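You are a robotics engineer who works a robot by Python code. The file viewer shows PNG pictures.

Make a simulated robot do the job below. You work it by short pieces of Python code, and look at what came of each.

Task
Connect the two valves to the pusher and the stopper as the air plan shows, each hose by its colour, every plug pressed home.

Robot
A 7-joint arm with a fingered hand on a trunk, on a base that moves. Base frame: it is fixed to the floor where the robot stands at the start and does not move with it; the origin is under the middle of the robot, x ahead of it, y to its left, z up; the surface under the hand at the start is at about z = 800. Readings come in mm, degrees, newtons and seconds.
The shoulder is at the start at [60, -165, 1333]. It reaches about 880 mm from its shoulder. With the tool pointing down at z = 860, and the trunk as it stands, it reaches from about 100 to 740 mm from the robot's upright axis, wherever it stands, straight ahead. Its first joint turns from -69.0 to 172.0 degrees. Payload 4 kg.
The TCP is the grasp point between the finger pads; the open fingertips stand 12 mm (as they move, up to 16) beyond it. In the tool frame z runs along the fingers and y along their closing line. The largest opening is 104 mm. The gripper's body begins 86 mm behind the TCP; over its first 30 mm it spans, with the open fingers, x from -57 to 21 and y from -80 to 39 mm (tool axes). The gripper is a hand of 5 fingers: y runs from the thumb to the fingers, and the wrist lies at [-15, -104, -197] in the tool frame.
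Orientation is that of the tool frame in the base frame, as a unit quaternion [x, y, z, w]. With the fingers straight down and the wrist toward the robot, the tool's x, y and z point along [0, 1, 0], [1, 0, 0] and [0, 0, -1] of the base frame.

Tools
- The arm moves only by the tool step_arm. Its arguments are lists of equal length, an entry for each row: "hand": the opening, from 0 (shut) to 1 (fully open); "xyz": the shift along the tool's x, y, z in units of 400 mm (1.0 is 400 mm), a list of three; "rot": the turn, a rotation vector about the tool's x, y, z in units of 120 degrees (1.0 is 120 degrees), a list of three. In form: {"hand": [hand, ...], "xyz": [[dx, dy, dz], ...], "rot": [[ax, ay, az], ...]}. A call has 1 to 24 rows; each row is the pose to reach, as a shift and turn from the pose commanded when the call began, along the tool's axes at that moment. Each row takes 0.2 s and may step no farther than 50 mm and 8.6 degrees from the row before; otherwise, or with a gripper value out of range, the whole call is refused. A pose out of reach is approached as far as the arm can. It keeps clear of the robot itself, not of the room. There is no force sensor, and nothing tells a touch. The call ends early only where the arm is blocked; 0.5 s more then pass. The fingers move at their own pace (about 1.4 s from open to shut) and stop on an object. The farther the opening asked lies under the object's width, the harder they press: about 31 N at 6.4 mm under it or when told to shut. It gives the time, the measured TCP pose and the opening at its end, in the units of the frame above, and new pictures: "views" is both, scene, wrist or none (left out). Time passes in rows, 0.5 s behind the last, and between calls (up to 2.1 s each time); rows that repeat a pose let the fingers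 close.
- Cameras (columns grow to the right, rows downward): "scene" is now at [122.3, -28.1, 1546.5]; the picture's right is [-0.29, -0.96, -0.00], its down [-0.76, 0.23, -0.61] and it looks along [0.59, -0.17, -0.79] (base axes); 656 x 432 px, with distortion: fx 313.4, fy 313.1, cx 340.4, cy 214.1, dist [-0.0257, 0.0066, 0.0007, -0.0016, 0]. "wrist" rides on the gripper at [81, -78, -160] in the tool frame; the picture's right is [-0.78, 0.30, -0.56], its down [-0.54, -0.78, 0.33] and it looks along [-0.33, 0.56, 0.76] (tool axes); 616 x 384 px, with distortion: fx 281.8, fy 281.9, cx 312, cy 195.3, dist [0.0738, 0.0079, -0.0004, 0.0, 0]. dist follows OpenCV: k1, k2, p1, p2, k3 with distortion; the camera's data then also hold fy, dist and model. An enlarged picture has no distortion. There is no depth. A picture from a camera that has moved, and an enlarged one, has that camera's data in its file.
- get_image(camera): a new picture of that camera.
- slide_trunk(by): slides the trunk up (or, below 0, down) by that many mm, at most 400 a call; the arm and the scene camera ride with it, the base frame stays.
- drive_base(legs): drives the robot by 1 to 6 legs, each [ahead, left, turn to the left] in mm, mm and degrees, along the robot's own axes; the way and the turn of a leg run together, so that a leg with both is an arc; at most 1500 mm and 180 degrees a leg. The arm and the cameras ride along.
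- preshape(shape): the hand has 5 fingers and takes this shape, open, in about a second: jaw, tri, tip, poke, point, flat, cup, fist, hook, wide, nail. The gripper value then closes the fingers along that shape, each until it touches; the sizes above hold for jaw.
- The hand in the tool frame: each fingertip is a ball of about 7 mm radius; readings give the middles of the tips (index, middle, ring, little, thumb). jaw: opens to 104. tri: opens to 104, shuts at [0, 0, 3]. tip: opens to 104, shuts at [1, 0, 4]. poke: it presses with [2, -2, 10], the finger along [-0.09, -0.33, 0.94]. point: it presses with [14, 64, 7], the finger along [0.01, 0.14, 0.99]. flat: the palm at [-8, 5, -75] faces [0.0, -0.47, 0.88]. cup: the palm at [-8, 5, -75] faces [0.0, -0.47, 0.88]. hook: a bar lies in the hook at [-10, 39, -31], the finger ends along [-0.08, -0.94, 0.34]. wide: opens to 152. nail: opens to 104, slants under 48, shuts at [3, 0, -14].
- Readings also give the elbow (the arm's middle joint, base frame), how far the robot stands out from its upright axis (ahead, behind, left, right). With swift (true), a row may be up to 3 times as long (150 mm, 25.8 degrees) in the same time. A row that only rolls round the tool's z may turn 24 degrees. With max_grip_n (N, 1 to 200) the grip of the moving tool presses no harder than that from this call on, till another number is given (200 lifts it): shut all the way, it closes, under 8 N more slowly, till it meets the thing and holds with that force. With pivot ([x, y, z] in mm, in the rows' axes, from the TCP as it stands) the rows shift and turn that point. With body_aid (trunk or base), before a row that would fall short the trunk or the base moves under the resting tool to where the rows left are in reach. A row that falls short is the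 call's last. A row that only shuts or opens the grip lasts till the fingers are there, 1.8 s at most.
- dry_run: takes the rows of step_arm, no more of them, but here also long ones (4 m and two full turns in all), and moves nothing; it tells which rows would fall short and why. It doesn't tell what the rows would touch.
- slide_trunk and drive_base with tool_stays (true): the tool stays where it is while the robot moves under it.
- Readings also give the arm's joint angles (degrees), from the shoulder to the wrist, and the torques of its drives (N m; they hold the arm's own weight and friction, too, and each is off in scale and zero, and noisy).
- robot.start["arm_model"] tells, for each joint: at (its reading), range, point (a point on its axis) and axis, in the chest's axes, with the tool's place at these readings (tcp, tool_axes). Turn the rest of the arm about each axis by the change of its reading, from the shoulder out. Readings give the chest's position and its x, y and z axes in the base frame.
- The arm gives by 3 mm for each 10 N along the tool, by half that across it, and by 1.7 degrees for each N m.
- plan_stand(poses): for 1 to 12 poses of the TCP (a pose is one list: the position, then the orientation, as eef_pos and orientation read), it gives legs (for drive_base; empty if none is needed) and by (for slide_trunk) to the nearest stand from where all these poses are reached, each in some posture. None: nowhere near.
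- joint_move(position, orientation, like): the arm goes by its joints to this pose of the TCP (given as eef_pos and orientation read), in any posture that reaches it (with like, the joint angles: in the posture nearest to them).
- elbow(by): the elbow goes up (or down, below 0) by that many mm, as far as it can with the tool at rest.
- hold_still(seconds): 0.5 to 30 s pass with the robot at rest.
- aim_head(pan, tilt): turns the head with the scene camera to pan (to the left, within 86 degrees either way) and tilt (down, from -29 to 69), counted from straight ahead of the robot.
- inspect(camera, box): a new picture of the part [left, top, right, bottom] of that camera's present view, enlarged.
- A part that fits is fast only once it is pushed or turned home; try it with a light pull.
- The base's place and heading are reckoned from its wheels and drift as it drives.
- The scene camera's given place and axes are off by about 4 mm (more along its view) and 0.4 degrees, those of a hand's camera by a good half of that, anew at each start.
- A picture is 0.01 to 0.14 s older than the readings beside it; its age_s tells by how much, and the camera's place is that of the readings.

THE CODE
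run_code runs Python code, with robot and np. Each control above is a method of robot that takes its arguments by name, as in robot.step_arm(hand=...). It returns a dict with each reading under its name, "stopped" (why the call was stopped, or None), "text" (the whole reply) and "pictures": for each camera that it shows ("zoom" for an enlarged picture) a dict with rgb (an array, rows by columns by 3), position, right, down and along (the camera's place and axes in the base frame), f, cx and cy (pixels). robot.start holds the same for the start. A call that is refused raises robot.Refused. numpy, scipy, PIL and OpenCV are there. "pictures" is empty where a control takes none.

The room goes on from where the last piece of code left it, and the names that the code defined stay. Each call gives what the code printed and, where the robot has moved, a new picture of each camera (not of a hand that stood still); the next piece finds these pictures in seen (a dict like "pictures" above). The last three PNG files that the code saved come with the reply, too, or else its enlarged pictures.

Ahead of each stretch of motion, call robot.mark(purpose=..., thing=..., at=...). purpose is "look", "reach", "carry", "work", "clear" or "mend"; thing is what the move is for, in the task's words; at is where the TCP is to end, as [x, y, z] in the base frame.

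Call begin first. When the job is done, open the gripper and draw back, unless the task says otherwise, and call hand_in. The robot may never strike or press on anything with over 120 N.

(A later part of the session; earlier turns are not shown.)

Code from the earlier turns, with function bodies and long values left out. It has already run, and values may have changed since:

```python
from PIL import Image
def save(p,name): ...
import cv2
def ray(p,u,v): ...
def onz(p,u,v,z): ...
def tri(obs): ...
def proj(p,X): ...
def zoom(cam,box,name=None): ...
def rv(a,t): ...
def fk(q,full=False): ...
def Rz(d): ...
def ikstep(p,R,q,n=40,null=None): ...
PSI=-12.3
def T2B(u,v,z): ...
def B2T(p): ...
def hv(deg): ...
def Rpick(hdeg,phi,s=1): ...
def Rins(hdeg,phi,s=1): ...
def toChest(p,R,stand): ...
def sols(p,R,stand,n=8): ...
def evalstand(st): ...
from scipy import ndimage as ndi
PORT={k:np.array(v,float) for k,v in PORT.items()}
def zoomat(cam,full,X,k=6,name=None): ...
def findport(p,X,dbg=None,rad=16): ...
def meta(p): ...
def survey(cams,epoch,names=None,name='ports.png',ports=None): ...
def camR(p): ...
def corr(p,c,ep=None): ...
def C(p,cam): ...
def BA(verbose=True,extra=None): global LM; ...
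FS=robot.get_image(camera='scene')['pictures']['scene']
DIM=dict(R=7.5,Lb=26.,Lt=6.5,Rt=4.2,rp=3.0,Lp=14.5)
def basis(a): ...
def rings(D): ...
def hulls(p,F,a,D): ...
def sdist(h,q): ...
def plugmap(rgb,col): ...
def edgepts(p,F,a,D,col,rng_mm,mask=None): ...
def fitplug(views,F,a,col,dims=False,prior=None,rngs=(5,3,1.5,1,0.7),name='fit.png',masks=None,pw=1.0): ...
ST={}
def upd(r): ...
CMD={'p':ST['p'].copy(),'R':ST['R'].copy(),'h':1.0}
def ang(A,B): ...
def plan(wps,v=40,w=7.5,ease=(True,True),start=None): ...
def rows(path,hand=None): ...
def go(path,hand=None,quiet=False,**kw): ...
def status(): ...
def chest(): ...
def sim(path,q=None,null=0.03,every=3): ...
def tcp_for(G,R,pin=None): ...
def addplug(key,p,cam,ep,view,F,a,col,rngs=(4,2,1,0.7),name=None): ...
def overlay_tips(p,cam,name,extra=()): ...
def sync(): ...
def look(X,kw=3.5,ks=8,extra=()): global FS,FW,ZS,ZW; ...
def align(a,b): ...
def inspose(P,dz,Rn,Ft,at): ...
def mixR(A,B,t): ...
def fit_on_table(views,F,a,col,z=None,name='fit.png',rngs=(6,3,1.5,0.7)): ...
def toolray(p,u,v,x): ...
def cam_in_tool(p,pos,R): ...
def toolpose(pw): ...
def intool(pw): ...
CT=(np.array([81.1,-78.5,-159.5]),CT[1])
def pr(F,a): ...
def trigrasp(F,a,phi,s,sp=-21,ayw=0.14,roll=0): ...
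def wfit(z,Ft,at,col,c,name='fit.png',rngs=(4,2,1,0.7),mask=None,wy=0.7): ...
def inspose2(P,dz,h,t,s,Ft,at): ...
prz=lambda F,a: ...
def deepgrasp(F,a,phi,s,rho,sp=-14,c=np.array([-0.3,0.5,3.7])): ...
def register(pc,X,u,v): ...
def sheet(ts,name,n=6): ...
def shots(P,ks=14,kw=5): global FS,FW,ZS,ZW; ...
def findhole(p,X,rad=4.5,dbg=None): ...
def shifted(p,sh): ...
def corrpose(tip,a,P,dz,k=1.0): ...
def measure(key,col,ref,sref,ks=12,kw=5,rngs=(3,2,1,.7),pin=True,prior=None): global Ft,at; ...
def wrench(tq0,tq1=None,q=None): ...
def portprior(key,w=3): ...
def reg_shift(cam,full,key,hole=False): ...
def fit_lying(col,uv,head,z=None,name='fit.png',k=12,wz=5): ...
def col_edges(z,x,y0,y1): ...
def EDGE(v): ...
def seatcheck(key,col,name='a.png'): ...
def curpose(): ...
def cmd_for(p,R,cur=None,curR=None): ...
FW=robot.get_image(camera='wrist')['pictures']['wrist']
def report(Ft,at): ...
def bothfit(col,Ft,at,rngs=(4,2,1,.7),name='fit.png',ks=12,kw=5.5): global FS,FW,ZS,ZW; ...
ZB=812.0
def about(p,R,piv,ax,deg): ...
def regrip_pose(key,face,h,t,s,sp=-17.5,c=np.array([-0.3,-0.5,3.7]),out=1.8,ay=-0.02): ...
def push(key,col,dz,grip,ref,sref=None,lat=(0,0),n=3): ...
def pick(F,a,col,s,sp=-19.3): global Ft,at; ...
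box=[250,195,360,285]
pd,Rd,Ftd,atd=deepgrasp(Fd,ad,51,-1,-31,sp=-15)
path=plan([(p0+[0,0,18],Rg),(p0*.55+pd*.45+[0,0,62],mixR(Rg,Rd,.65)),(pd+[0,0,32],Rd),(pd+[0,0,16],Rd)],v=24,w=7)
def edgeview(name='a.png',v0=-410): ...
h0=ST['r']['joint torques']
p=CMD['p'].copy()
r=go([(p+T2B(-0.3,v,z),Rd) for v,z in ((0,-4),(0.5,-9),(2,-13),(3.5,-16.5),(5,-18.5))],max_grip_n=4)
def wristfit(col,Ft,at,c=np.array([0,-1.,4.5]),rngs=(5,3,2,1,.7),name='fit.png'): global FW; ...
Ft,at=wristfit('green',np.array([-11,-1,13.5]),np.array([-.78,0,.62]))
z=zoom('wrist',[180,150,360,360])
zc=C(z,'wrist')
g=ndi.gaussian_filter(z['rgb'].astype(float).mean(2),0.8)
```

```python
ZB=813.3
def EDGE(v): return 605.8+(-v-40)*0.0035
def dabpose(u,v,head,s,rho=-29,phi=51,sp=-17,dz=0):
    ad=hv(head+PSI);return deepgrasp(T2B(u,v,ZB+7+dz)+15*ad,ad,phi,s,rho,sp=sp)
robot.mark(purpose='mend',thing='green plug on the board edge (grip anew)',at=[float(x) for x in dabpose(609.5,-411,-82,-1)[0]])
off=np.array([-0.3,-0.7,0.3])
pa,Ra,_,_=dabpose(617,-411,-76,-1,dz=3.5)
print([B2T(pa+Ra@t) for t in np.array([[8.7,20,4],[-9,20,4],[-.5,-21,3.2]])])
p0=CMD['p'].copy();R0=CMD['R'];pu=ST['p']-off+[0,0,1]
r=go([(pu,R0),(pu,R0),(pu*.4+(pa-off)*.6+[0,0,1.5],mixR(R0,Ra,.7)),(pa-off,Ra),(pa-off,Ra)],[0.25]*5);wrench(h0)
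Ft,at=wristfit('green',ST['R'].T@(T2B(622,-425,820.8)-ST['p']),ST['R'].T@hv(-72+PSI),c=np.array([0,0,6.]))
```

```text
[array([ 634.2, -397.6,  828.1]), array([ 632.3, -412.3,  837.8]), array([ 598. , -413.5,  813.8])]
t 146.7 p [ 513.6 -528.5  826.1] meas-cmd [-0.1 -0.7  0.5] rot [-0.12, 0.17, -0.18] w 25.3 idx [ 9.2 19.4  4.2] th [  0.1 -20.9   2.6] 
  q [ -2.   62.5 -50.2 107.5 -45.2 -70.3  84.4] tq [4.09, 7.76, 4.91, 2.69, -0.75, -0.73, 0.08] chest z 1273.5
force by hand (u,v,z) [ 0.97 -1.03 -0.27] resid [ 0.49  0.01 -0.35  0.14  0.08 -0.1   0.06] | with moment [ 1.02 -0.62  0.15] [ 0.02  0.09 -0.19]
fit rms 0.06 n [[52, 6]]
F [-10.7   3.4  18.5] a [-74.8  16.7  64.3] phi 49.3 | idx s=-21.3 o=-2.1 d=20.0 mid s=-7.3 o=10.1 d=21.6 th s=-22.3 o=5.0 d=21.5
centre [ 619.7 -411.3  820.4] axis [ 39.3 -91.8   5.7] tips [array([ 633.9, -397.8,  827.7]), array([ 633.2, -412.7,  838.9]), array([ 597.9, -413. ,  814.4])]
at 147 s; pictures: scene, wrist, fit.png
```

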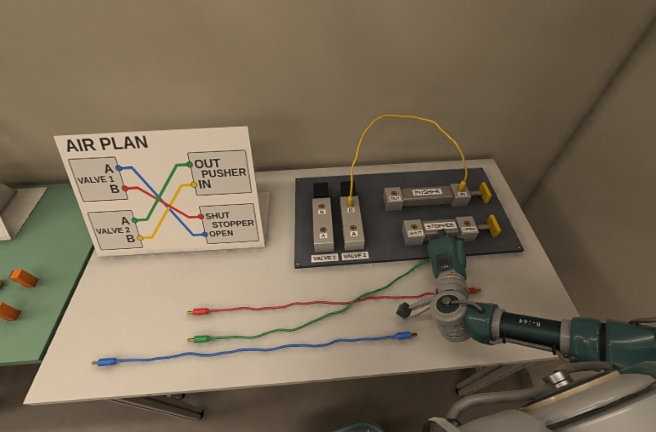

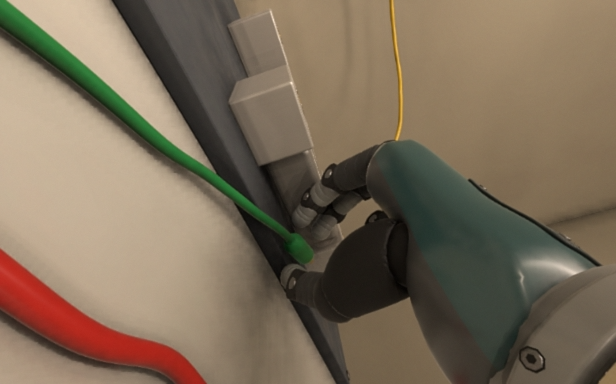

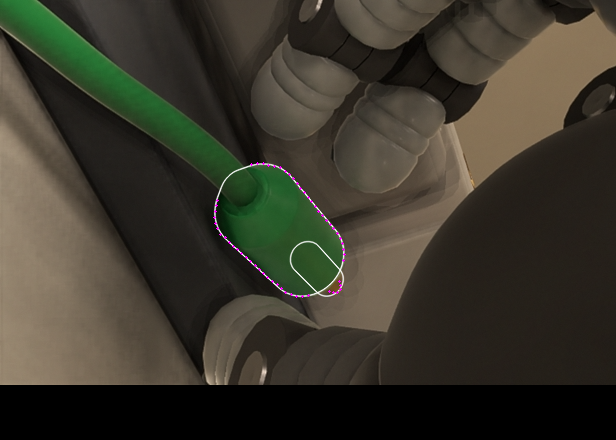

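```python
pa=[dabpose(u,v,-71,-1,dz=dz) for u,v,dz in ((614.5,-413,2.2),(611,-414,1.0),(609.5,-414.5,0.2))]
off=ST['p']-CMD['p']
r=go([(x[0]-off,x[1]) for x in pa]+[(pa[-1][0]-off,pa[-1][1])],[0.205,0.165,0.165,0.165]);wrench(h0)
Ft,at=wristfit('green',pa[-1][2],pa[-1][3])
```

```text
t 147.9 p [ 504.8 -530.3  823.3] meas-cmd [-0.3 -0.5  1.2] rot [-0.16, 0.2, -0.15] w 17.9 idx [ 9.6 15.8  2.7] th [ -0.1 -13.7   1.8] 
  q [ -4.2  65.8 -51.  107.5 -49.2 -66.1  89. ] tq [3.71, 8.28, 4.53, 2.67, -0.64, -0.8, 0.0] chest z 1273.5
force by hand (u,v,z) [-0.24 -1.59  0.17] resid [ 0.53  0.34 -0.51  0.25  0.08 -0.    0.01] | with moment [-0.53 -1.74  1.51] [0.1  0.31 0.02]
fit rms 0.04 n [[40, 0]]
F [-12.2   2.1  15.5] a [-76.8   6.9  63.7] phi 50.3 | idx s=-23.9 o=-4.1 d=15.9 mid s=-9.9 o=7.8 d=15.9 th s=-19.1 o=2.8 d=14.8
centre [ 611.1 -415.2  820.3] axis [ 38.7 -92.2   2. ] tips [array([ 621.9, -401. ,  823.9]), array([ 620.8, -416.4,  833.9]), array([ 596.6, -417. ,  815.7])]
at 148 s; pictures: scene, wrist, fit.png
```

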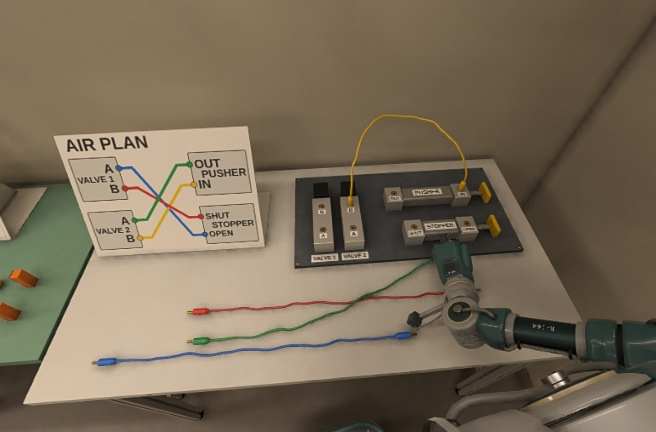

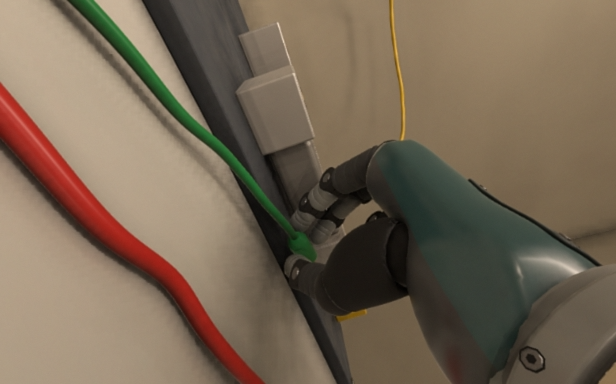

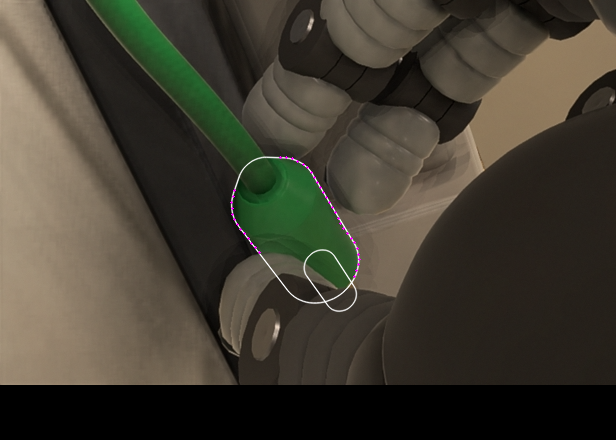

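```python
R=CMD['R'];p=CMD['p']+T2B(0.6,0.4,-2.2)
r=go([(p,R),(p,R),(p,R)],[0.165,0.165,0.0],max_grip_n=6);wrench(h0)
Ft,at=wristfit('green',Ft,at,name='a.png')
robot.mark(purpose='carry',thing='green hose plug to pusher OUT',at=[float(x) for x in PORT['OUT']+[0,0,20]])
r=go([(p+T2B(u,0,z),R) for u,z in ((0,4),(-0.5,10),(-1,18),(-1,24))])
Ft,at=wristfit('green',Ft,at)
```

```text
t 149.7 p [ 504.4 -530.2  821.7] meas-cmd [-1.3 -0.7  1.8] rot [-0.04, 0.12, -0.18] w 9.1 idx [ 8.9 12.   4. ] th [  0.1 -11.4   2.9] 
  q [ -4.2  65.5 -51.1 107.2 -49.5 -66.1  89.1] tq [3.02, 7.53, 3.57, 2.23, -0.4, -0.21, 0.09] chest z 1273.5
force by hand (u,v,z) [ 1.02 -0.73 -3.12] resid [ 0.39  0.55 -0.71  0.02 -0.01  0.05  0.04] | with moment [ 0.48 -1.75 -2.34] [0.18 0.11 0.3 ]
fit rms 0.04 n [[32, 0]]
F [-12.8  -0.4  13.7] a [-73.6   4.   67.6] phi 47.4 | idx s=-22.0 o=-7.6 d=15.3 mid s=-10.5 o=4.8 d=13.5 th s=-17.2 o=-0.8 d=10.4
centre [ 607.4 -413.4  820.8] axis [ 38.6 -92.2  -3.4] tips [array([ 618.7, -401.1,  820.9]), array([ 617.3, -414.5,  830.9]), array([ 598.4, -414.6,  815.2])]
t 151.0 p [ 505.5 -529.4  845.3] meas-cmd [ 0.8 -0.1  1.4] rot [-0.16, 0.2, -0.15] w 8.3 idx [ 9.4 10.4  3.5] th [  1.3 -11.9   1.9] 
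  q [ -4.7  68.6 -49.9 111.7 -46.8 -67.3  87.4] tq [3.38, 8.54, 5.0, 2.34, -0.66, -0.78, 0.01] chest z 1273.5
fit rms 0.05 n [[31, 0]]
F [-14.3  -2.2  15.3] a [-75.8  -6.7  64.9] phi 49.4 | idx s=-26.5 o=-6.4 d=12.6 mid s=-12.4 o=5.7 d=13.7 th s=-19.9 o=0.0 d=11.0
centre [ 608.  -416.7  843.6] axis [ 28.1 -95.8  -5.8] tips [array([ 616.9, -402.1,  843.8]), array([ 616.9, -417.4,  854.4]), array([ 597.3, -414.4,  838.6])]
at 151 s; pictures: scene, wrist, a.png, fit.png
```

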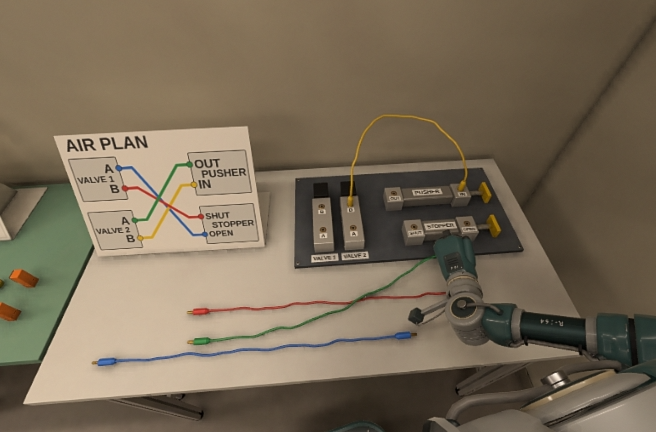

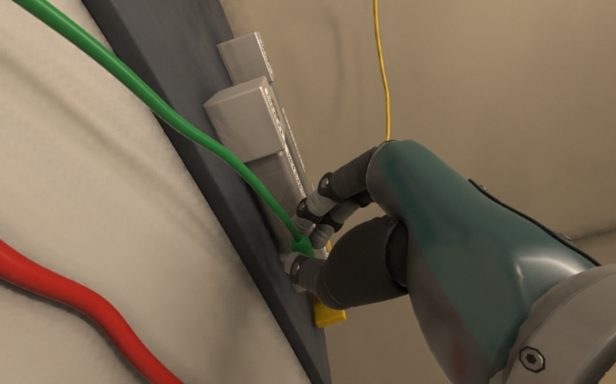

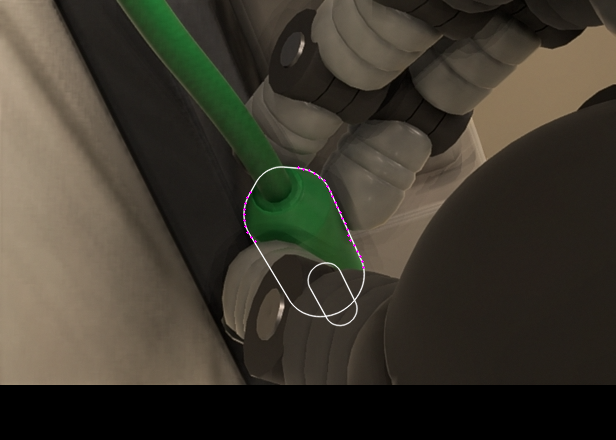

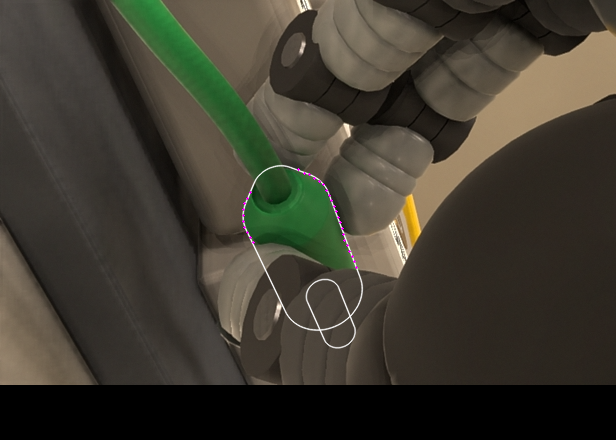

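```python
FS=robot.get_image(camera='scene')['pictures']['scene'];o,d=ray(C(FS,'scene'),405,116);o=B2T(o);d=B2T(d)
for z in (1040,1060,1080): print('arch apex if z',z,o+d*(z-o[2])/d[2])
Ft=np.array([-13.6,-1.3,14.5]);at=np.array([-.755,-.04,.655]);at/=np.linalg.norm(at)
ph,Rh=inspose2(PORT['OUT'],8,90,50,-1,Ft,at)
p0=CMD['p'];R0=CMD['R']
path=plan([(p0+T2B(3,3,55),mixR(R0,Rh,.12)),(T2B(700,-350,945),mixR(R0,Rh,.6)),(ph+T2B(-8,0,24),mixR(R0,Rh,.97)),(ph,Rh)],v=28,w=6.5)
print(len(path),ang(R0,Rh),robot.dry_run(**rows(path[:24]))['text'])
for p,R in path[::3]+path[-1:]: print(B2T(p),'cam',B2T(p+R@CT[0]),'wrist',B2T(p+R@np.array([-15,-104,-197])),'plug',B2T(R@at)*100)
r=go(path,max_grip_n=7);print(ST['tips'][[0,1,4]].tolist(),r['elbow'])
tip,a=measure('OUT','green',None,'OUT',rngs=(5,3,2,1,.7));report(Ft,at)
```

```text
arch apex if z 1040 [ 867.9 -319.8 1040. ]
arch apex if z 1060 [ 839.7 -310.8 1060. ]
arch apex if z 1080 [ 811.4 -301.8 1080. ]
17 88.60455689278189 every row is in reach
fingertips at the last pose, as now bent (base frame): [[718.0, -459.0, 900.0], [716.0, -471.0, 886.0], [685.0, -528.0, 917.0], [682.0, -539.0, 911.0], [694.0, -460.0, 894.0]]
[ 606.4 -409.1  853.5] cam [ 454.9 -289.8  884.7] wrist [ 410.4 -361.6  949.2] plug [ 31.  -94.7  -8.1]
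[ 623.8 -397.4  906.4] cam [ 474.8 -295.8  981.7] wrist [ 438.7 -383.  1030.5] plug [ 31.3 -88.5 -34.6]
[ 663.3 -372.8  926.4] cam [ 523.8 -304.9 1045.2] wrist [ 495.6 -404.1 1070.4] plug [ 27.8 -73.1 -62.3]
[ 703.3 -348.2  943. ] cam [ 579.4 -324.4 1092.2] wrist [ 556.  -428.  1090.5] plug [ 20.6 -50.6 -83.8]
[ 748.4 -322.9  929.3] cam [ 644.4 -349.3 1092.6] wrist [ 622.4 -449.2 1063.6] plug [ 10.3 -23.3 -96.7]
[ 786.2 -305.1  900.9] cam [ 700.2 -373.2 1062.7] wrist [ 676.8 -464.2 1013.1] plug [   0.5    0.5 -100. ]
[ 788.3 -305.1  894.8] cam [ 703.2 -375.1 1056.2] wrist [ 679.7 -465.5 1005.7] plug [  -0.     1.6 -100. ]
t 154.8 p [ 703.9 -465.8  895.1] meas-cmd [-1.3  0.2  0.3] rot [-0.0, 0.09, -0.07] w 7.8 idx [ 9.2 10.4  5.9] th [  0.5 -12.2   2.8] 
  q [ 31.5  56.2 -43.   65.1 127.4 -31.9 -13.2] tq [8.99, 8.73, 6.72, 2.27, 0.34, 0.53, 0.05] chest z 1273.3
[[9.2, 10.4, 5.9], [-9.5, 12.2, 4.7], [0.5, -12.2, 2.8]] [256.6, -573.7, 1109.8]
fit rms 0.10 n [[38, 5], [29, 0]]
shifts [-0.3  0.1 -0.3] [0. 0. 0.] tip-port [ 2.7 -0.3  2. ] face-port [ 2.  -0.  16.9] axis [  4.4  -2.2 -99.9] in hand [-17.    1.2  19.1] [-77.9   0.5  62.7]
in hand F [-17.    1.2  19.1] a [-77.9   0.5  62.7] phi 51.2 | idx s=-28.7 o=-6.1 d=11.2 mid s=-14.8 o=6.5 d=12.8 th s=-24.0 o=1.7 d=13.4
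at 155 s; pictures: scene, wrist, fit.png
```

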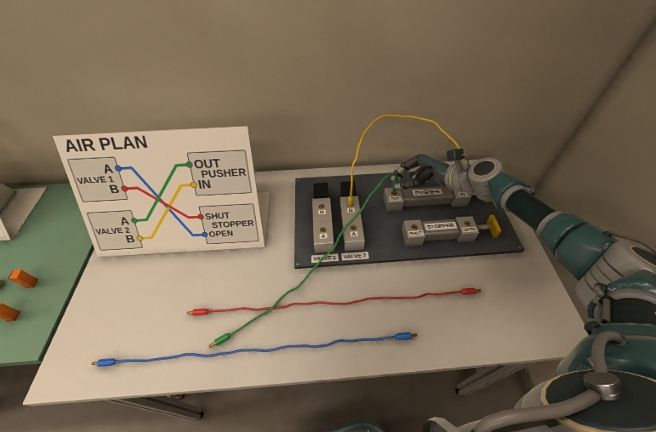

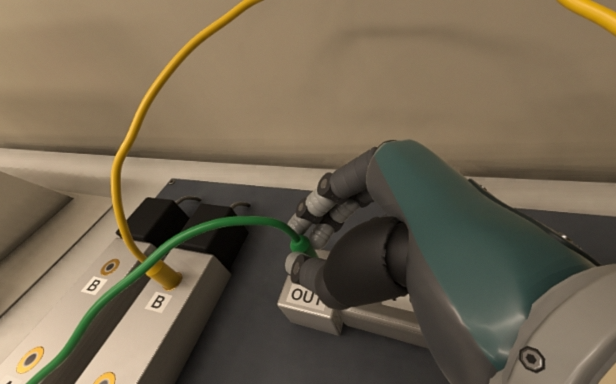

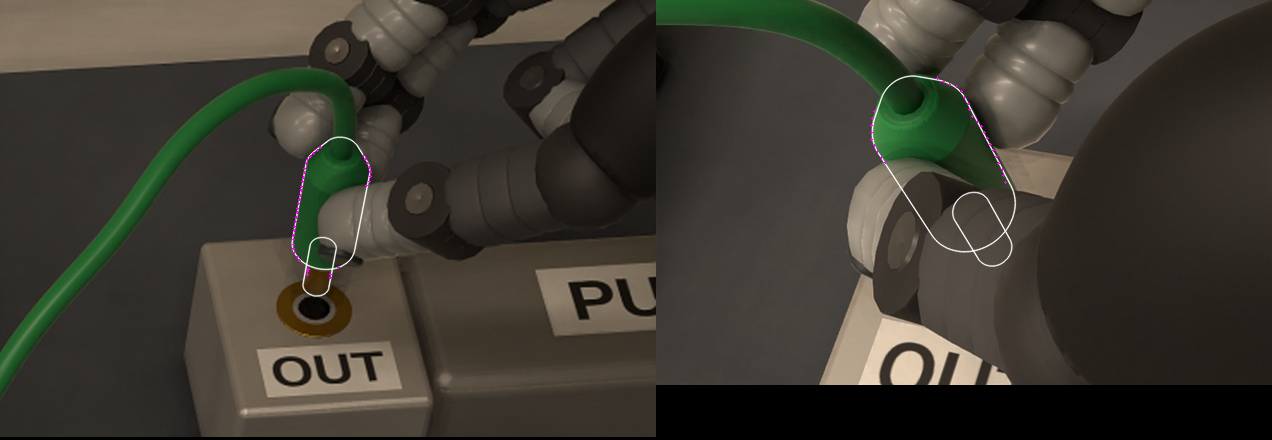

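```python
print([ (k,B2T(reg_shift('wrist',FW,k))) for k in ('V1B','V1A')])
tip,a=measure('OUT','green','V1B','OUT',rngs=(2,1,.7));report(Ft,at)
F2,a2=wfit(ZW,Ft,at,'green',np.array([0,-0.8,4.5]),name='a.png',wy=2)
tp,tR=toolpose(FW);print('wrist only tip',B2T(tp+tR@(F2+DIM['Lp']*a2)-PORT['OUT']),B2T(tR@a2)*100)
```

```text
[('V1B', array([-0.7,  0.6,  0.6])), ('V1A', array([-0.9,  0.4,  0.6]))]
fit rms 0.09 n [[38, 5], [29, 0]]
shifts [-0.3  0.1 -0.3] [-0.7  0.6  0.6] tip-port [ 1.6 -0.   3.1] face-port [ 1.   0.3 18. ] axis [  4.4  -2.3 -99.9] in hand [-16.8   0.9  18.6] [-78.    0.4  62.6]
in hand F [-16.8   0.9  18.6] a [-78.    0.4  62.6] phi 51.2 | idx s=-28.2 o=-6.4 d=11.5 mid s=-14.4 o=6.2 d=12.9 th s=-23.5 o=1.5 d=13.1
fit rms 0.07 n [[28, 0]]
F [-17.8  -4.9  12.9] a [-86.2 -20.5  46.4] phi 61.7 | idx s=-29.7 o=-6.7 d=11.6 mid s=-14.5 o=3.3 d=14.8 th s=-19.0 o=0.2 d=11.4
wrist only tip [-6.8 -8.2  5.7] [-16.8 -19.9 -96.6]
at 155 s; pictures: fit.png, a.png
```

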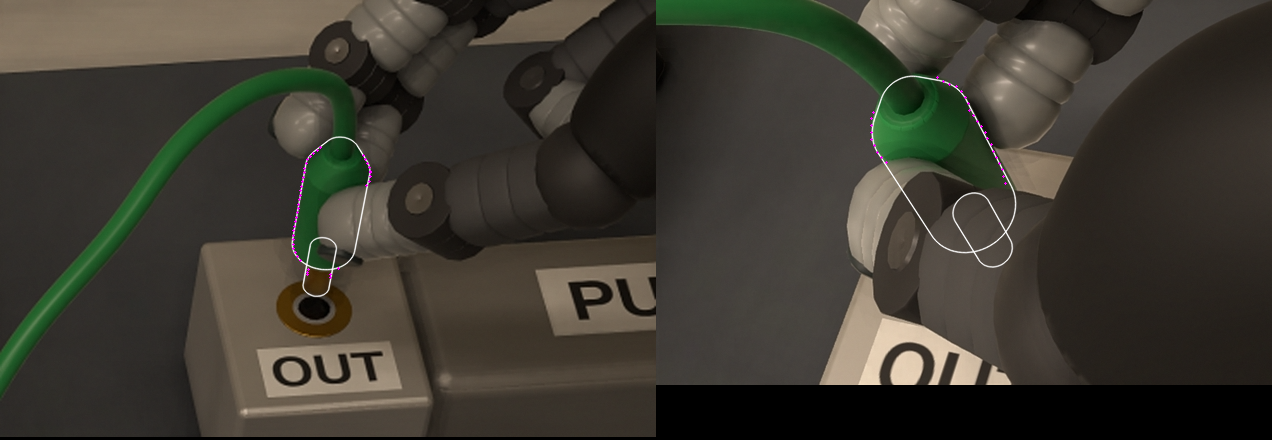

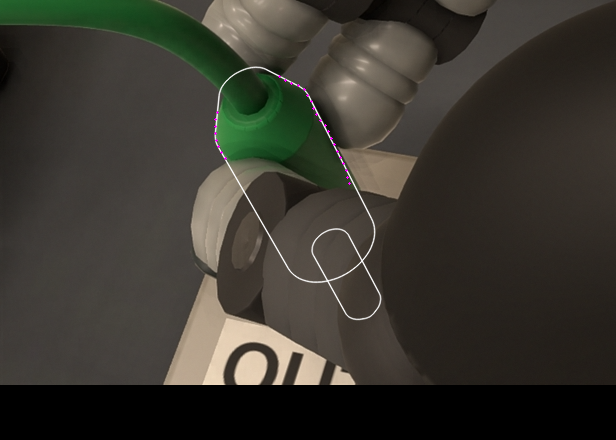

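```python
robot.mark(purpose='work',thing='green plug into pusher OUT',at=(CMD['p']+[0,0,-17]).tolist())
pz,Rz_=corrpose(tip,a,PORT['OUT'],1.2)
print(B2T(pz-CMD['p']),ang(Rz_,CMD['R']))
r=go([((CMD['p']+pz)/2+[0,0,.5],mixR(CMD['R'],Rz_,.6)),(pz,Rz_)],max_grip_n=7)
tip,a=measure('OUT','green','V1B','OUT');report(Ft,at)
```

```text
[ 0.1 -0.9 -2. ] 2.828639792468728
t 155.7 p [ 705.1 -466.6  893.1] meas-cmd [-0.   0.3  0.3] rot [-0.05, 0.14, 0.0] w 7.8 idx [ 9.2 10.4  5.9] th [  0.5 -12.2   2.8] 
  q [ 33.1  55.4 -43.7  62.7 127.4 -34.6 -11.5] tq [8.87, 8.37, 6.55, 1.94, 0.53, 0.54, -0.08] chest z 1273.3
fit rms 0.07 n [[39, 3], [29, 0]]
shifts [-0.2  0.1 -0.2] [-1.9 -0.1 -0.6] tip-port [ 1.3 -0.2  1.6] face-port [ 1.3 -0.2 16.5] axis [  -0.4   -0.2 -100. ] in hand [-16.9   1.   18.8] [-78.3  -0.1  62.3]
in hand F [-16.9   1.   18.8] a [-78.3  -0.1  62.3] phi 51.5 | idx s=-28.4 o=-6.1 d=11.2 mid s=-14.5 o=6.4 d=12.9 th s=-23.5 o=1.7 d=13.4
at 156 s; pictures: scene, wrist, fit.png
```

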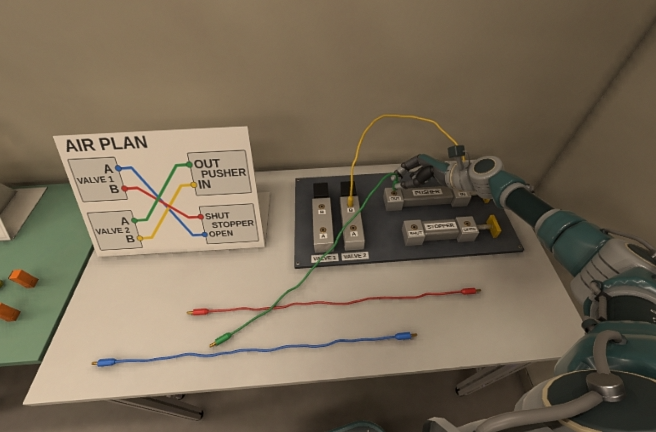

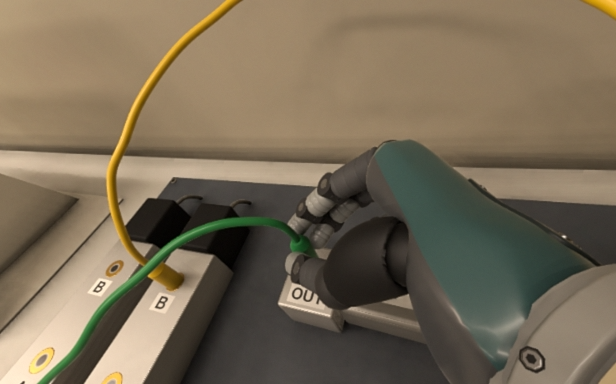

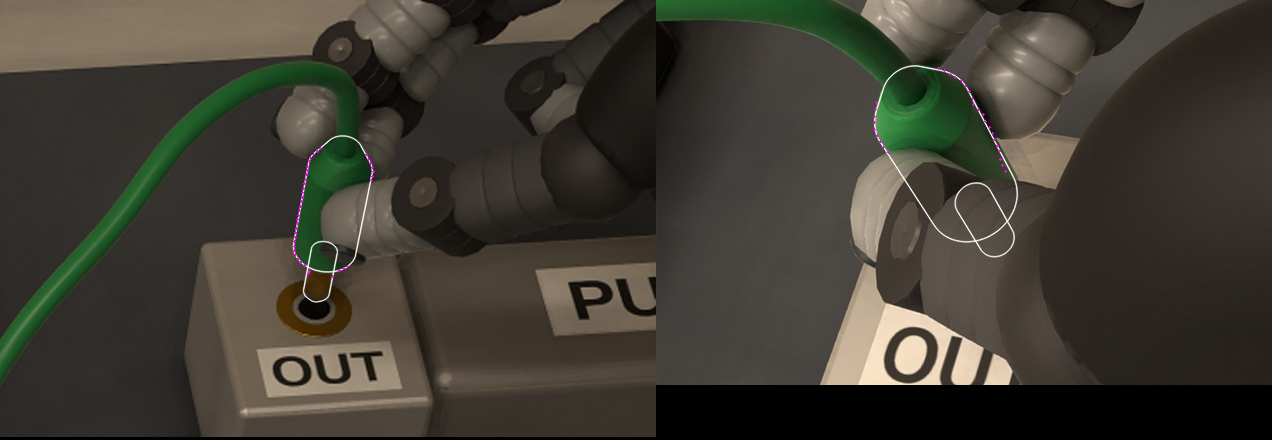

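```python
h0=ST['r']['joint torques']
p=CMD['p'].copy();R=CMD['R']
r=go([(p+T2B(-1.0,0.15,-0.7),R),(p+T2B(-1.0,0.15,-2.7),R),(p+T2B(-1.0,0.15,-4.6),R)],max_grip_n=7);wrench(h0)
tip,a=measure('OUT','green','V1B','OUT',pin=False);report(Ft,at)
```

```text
t 156.9 p [ 704.9 -466.3  889.5] meas-cmd [0.7 0.2 1.3] rot [-0.05, 0.14, 0.0] w 7.8 idx [ 9.2 10.4  5.9] th [  0.2 -11.7   3.3] 
  q [ 32.5  54.9 -43.3  62.1 127.6 -34.7 -12.4] tq [9.46, 7.73, 6.53, 1.84, 0.41, 0.4, -0.12] chest z 1273.3
force by hand (u,v,z) [ 0.44  0.7  -0.35] resid [ 0.57 -0.17  0.08 -0.28 -0.14 -0.14 -0.04] | with moment [ 4.19  0.26 -1.  ] [0.02 0.49 0.75]
fit rms 0.07 n [[38, 0], [27, 0]]
shifts [ 0.5 -0.2  0.5] [-2.3  0.4  0. ] tip-port [-0.9  0.3 -2. ] face-port [-0.3  0.1 12.9] axis [ -4.2   1.1 -99.9] in hand [-15.9   0.2  18.3] [-77.3  -3.9  63.3]
in hand F [-15.9   0.2  18.3] a [-77.3  -3.9  63.3] phi 50.7 | idx s=-27.7 o=-6.4 d=11.2 mid s=-14.0 o=6.4 d=13.2 th s=-21.5 o=1.3 d=12.8
at 157 s; pictures: scene, wrist, fit.png
```

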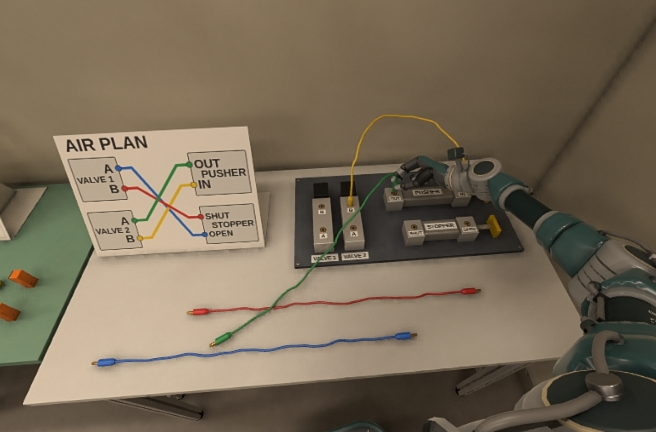

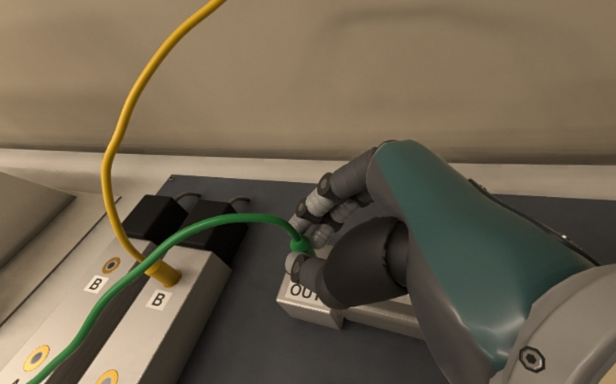

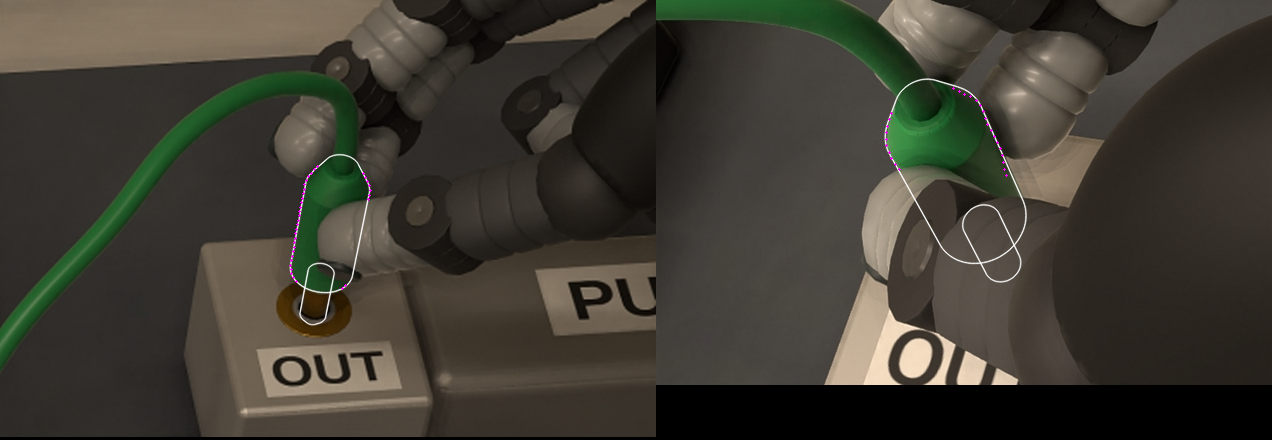

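```python
tip,a=push('OUT','green',-5,9,'V1B',None,lat=(-0.8,0.2))
```

```text
t 158.1 p [ 703.4 -467.   885.8] meas-cmd [-0.  -0.8  2.6] rot [-0.09, -0.15, -0.14] w 8.3 idx [ 9.2 10.6  3.7] th [  1.6 -11.2   3.5] 
  q [ 32.2  54.4 -42.8  61.5 127.8 -34.8 -13.2] tq [7.59, 7.44, 4.37, 1.47, -0.03, 0.08, -0.27] chest z 1273.5
force by hand (u,v,z) [-0.99  0.71 -3.33] resid [ 0.91  0.03 -0.49 -0.15 -0.13 -0.12 -0.08] | with moment [ 2.43  0.52 -3.58] [-0.12  0.5   0.68]
[[9.2, 10.6, 3.7], [-9.8, 11.7, 3.8], [1.6, -11.2, 3.5]]
fit rms 0.10 n [[34, 0], [24, 0]]
shifts [0. 0. 0.] [1.8 1.  1.8] tip-port [-0.  0. -5.] face-port [ 0.3 -0.2  9.9] axis [  -2.4    1.5 -100. ] in hand [-15.8   0.6  18.1] [-77.1  -2.2  63.6]
in hand F [-15.8   0.6  18.1] a [-77.1  -2.2  63.6] phi 50.5 | idx s=-28.7 o=-4.8 d=10.5 mid s=-14.0 o=7.2 d=13.0 th s=-22.5 o=0.2 d=12.3
at 158 s; pictures: scene, wrist, fit.png
```

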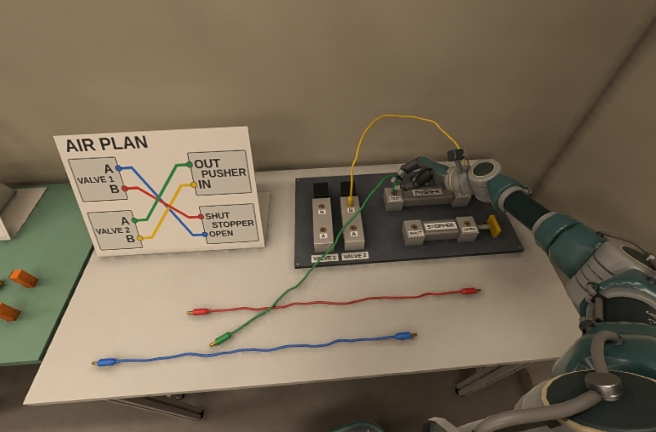

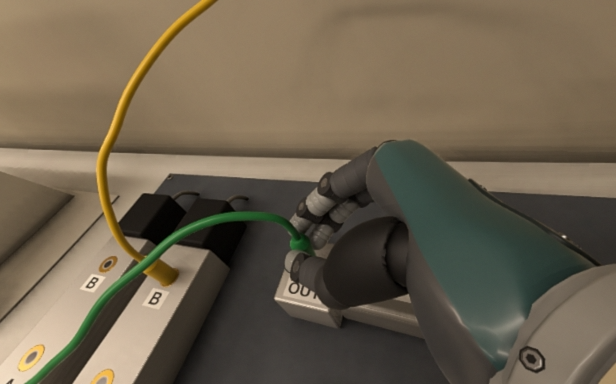

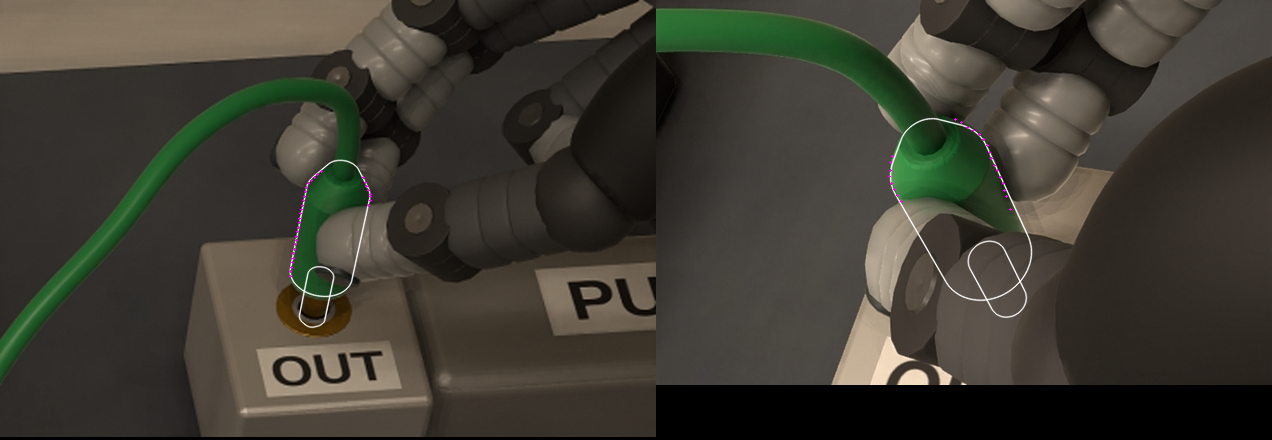

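```python
tip,a=push('OUT','green',-7,12,'V1B',None,lat=(0,0.3))
```

```text
t 159.2 p [ 704.6 -466.5  881.7] meas-cmd [ 1.1 -0.6  5.5] rot [0.16, -0.21, -0.24] w 7.8 idx [ 9.2 10.6  3.7] th [ -0.1 -11.1   1.6] 
  q [ 32.   53.4 -42.1  60.1 128.1 -35.3 -14.5] tq [6.3, 6.87, 3.26, 0.75, -0.48, 0.14, -0.47] chest z 1273.5
force by hand (u,v,z) [-0.12  0.93 -6.65] resid [ 1.14  0.02 -0.49 -0.14 -0.16 -0.15 -0.18] | with moment [ 4.1   0.48 -7.14] [-0.04  0.47  0.93]
[[9.2, 10.6, 3.7], [-10.3, 10.2, 3.3], [-0.1, -11.1, 1.6]]
fit rms 0.11 n [[32, 0], [25, 0]]
shifts [0. 0. 0.] [-0.1 -0.3 -0.4] tip-port [-0.1  0.  -8.6] face-port [ 0.3 -0.   6.3] axis [  -2.9    0.2 -100. ] in hand [-15.1   0.3  17.1] [-78.2  -3.1  62.3]
in hand F [-15.1   0.3  17.1] a [-78.2  -3.1  62.3] phi 51.4 | idx s=-27.7 o=-4.6 d=10.6 mid s=-12.7 o=7.8 d=12.4 th s=-21.0 o=2.8 d=12.3
at 159 s; pictures: scene, wrist, fit.png
```

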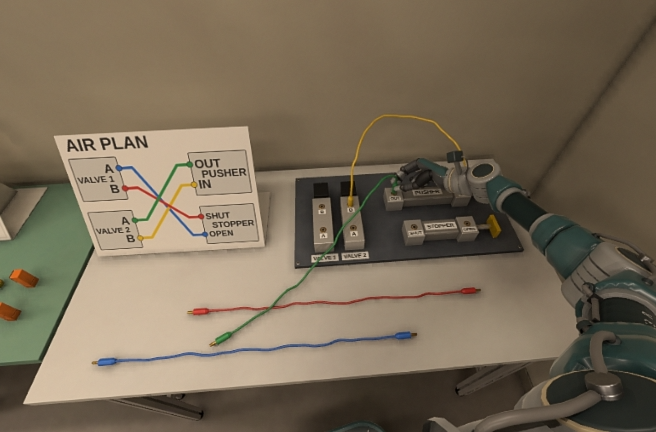

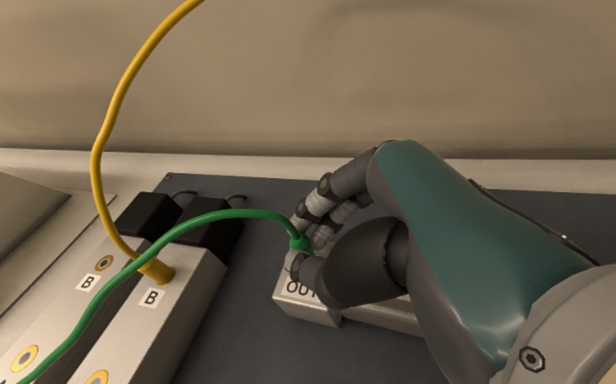

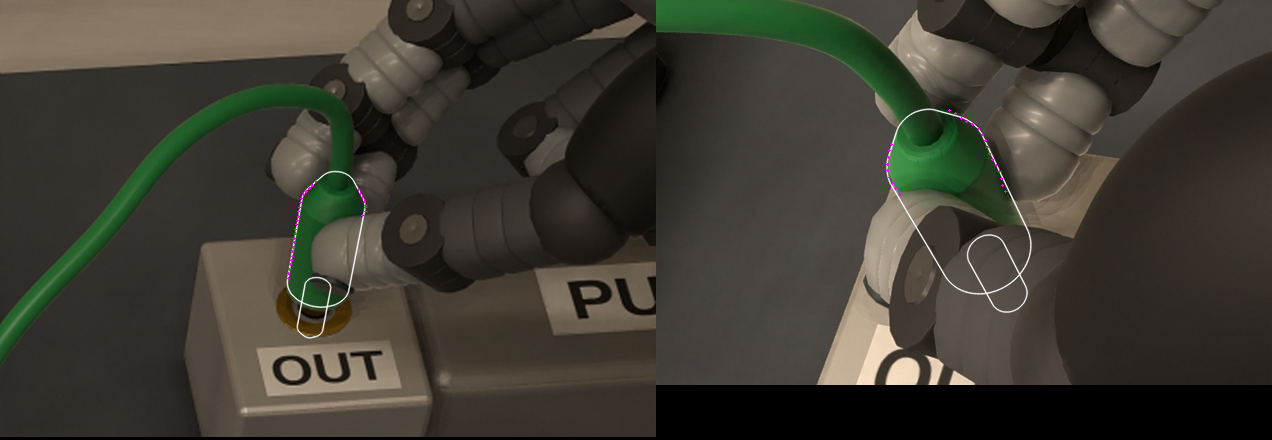

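```python
tip,a=push('OUT','green',-7,15,'V1B',None,lat=(-0.5,0.3))
```

```text
t 160.2 p [ 705.4 -466.4  880. ] meas-cmd [ 2.3 -0.9 10.8] rot [0.27, -0.59, -0.23] w 7.5 idx [ 9.2 10.6  3.7] th [  1.5 -10.8   1.8] 
  q [ 31.8  52.7 -41.5  59.1 128.4 -35.7 -15.5] tq [2.77, 6.52, 0.28, -0.26, -1.19, 0.04, -0.77] chest z 1273.7
force by hand (u,v,z) [ -1.02   0.62 -12.21] resid [ 1.14  0.31 -1.09  0.18 -0.04 -0.04 -0.28] | with moment [  0.55   0.45 -12.16] [-0.05 -0.    0.49]
[[9.2, 10.6, 3.7], [-8.7, 10.3, 3.9], [1.5, -10.8, 1.8]]
fit rms 0.09 n [[32, 2], [24, 0]]
shifts [0. 0. 0.] [-1.2  0.1 -0.1] tip-port [-0.2  0.  -9.1] face-port [ 0.3 -0.1  5.8] axis [ -3.4   0.5 -99.9] in hand [-14.4  -0.3  16.2] [-78.2  -4.1  62.3]
in hand F [-14.4  -0.3  16.2] a [-78.2  -4.1  62.3] phi 51.5 | idx s=-26.7 o=-4.9 d=10.9 mid s=-12.5 o=6.1 d=11.8 th s=-20.9 o=1.4 d=11.5
at 160 s; pictures: scene, wrist, fit.png
```

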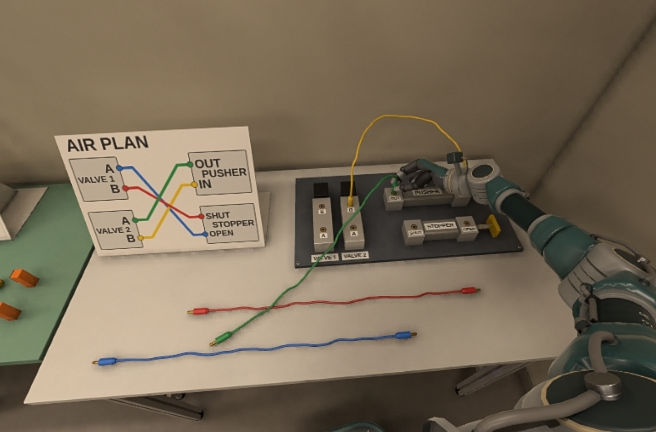

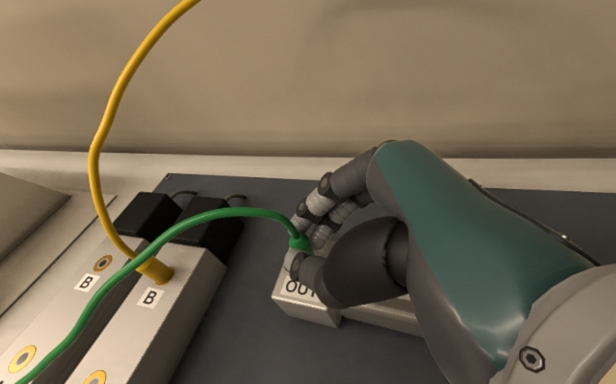

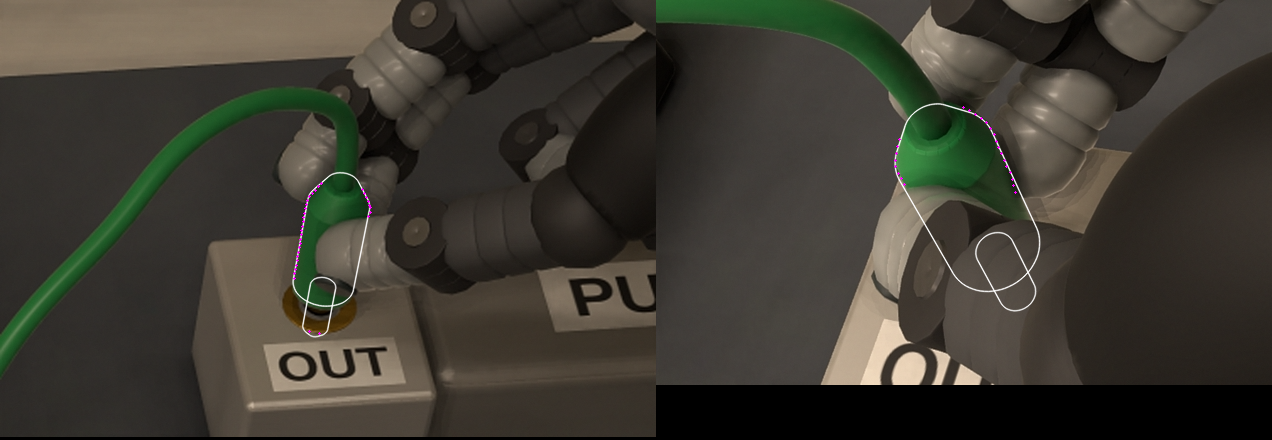

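```python
tip,a=push('OUT','green',-7,20,'V1B',None,lat=(-1.3,0.4))
```

```text
t 161.1 p [ 704.3 -466.8  874.3] meas-cmd [ 2.4 -2.  12.1] rot [0.36, -0.78, -0.41] w 6.7 idx [ 9.8 11.6  4.1] th [  1.5 -10.8   1.8] 
  q [ 31.2  52.2 -40.9  58.5 128.7 -35.7 -16.7] tq [1.48, 5.82, -0.58, -0.75, -1.45, -0.16, -0.81] chest z 1273.6
force by hand (u,v,z) [ -1.67   1.07 -14.15] resid [ 1.14  0.22 -1.01 -0.06 -0.03 -0.08 -0.25] | with moment [  1.34   0.43 -14.85] [0.14 0.11 0.79]
[[9.8, 11.6, 4.1], [-8.8, 11.4, 4.3], [1.5, -10.8, 1.8]]
fit rms 0.09 n [[28, 0], [26, 0]]
shifts [0. 0. 0.] [-0.4 -0.2 -0.4] tip-port [ -0.3  -0.  -14.6] face-port [ 0.1 -0.   0.3] axis [  -2.7    0.  -100. ] in hand [-14.7   0.8  17.2] [-78.5  -3.7  61.8]
in hand F [-14.7   0.8  17.2] a [-78.5  -3.7  61.8] phi 51.8 | idx s=-27.8 o=-4.8 d=10.9 mid s=-13.0 o=6.5 d=12.0 th s=-21.8 o=2.1 d=12.6
at 161 s; pictures: scene, wrist, fit.png
```

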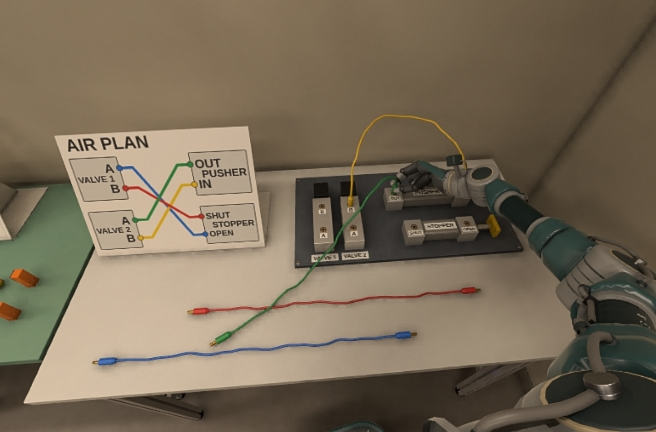

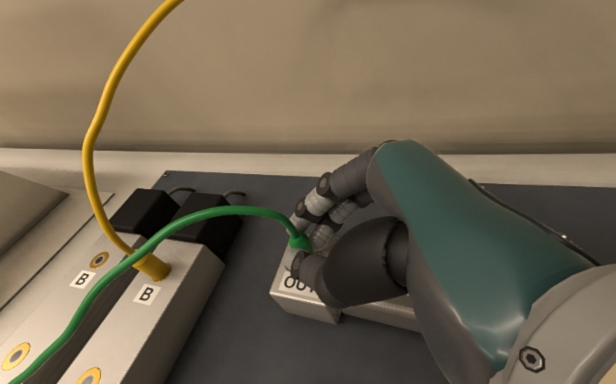

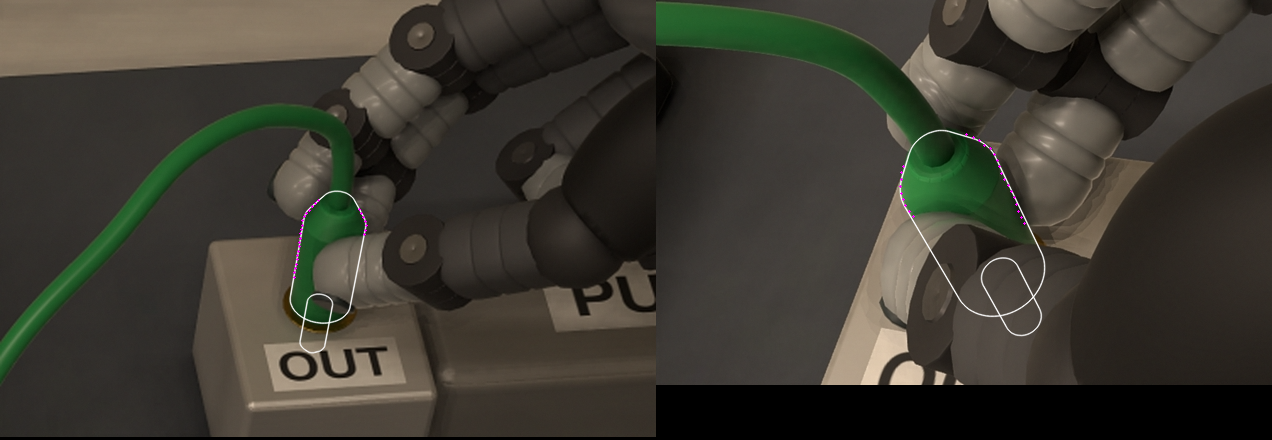

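```python
p=CMD['p'].copy();R=CMD['R'];pt=ST['p']+np.array([-0.5,0.3,4.5])
r=go([(p+(pt-p)*k,R) for k in (.35,.7,.9,1)],max_grip_n=11);wrench(h0)
tip,a=measure('OUT','green','V1B',None,pin=False,prior=portprior('OUT'));report(Ft,at)
```

```text
t 162.4 p [ 704.4 -464.5  877.2] meas-cmd [ 0.6  2.  -1.6] rot [-0.17, 0.12, -0.1] w 7.4 idx [ 9.2 11.   3.8] th [  0.7 -10.1   3.6] 
  q [ 31.6  53.6 -42.   60.7 127.1 -35.1 -13.7] tq [11.72, 8.64, 8.05, 2.76, 0.97, 0.59, 0.18] chest z 1274.4
force by hand (u,v,z) [0.51 0.41 3.93] resid [ 0.42 -0.04 -0.16 -0.17 -0.14 -0.08  0.12] | with moment [2.96 0.65 4.06] [-0.28  0.65  0.31]
fit rms 0.07 n [[25, 0], [24, 0]]
shifts [0. 0. 0.] [0.3 1.1 1.7] tip-port [  0.   -0.  -14.6] face-port [-0.   0.   0.3] axis [   0.3   -0.3 -100. ] in hand [-17.1   1.1  18.8] [-78.    0.9  62.6]
in hand F [-17.1   1.1  18.8] a [-78.    0.9  62.6] phi 51.3 | idx s=-29.8 o=-4.8 d=11.3 mid s=-16.3 o=7.6 d=12.0 th s=-23.5 o=0.7 d=11.0
at 162 s; pictures: scene, wrist, fit.png
```

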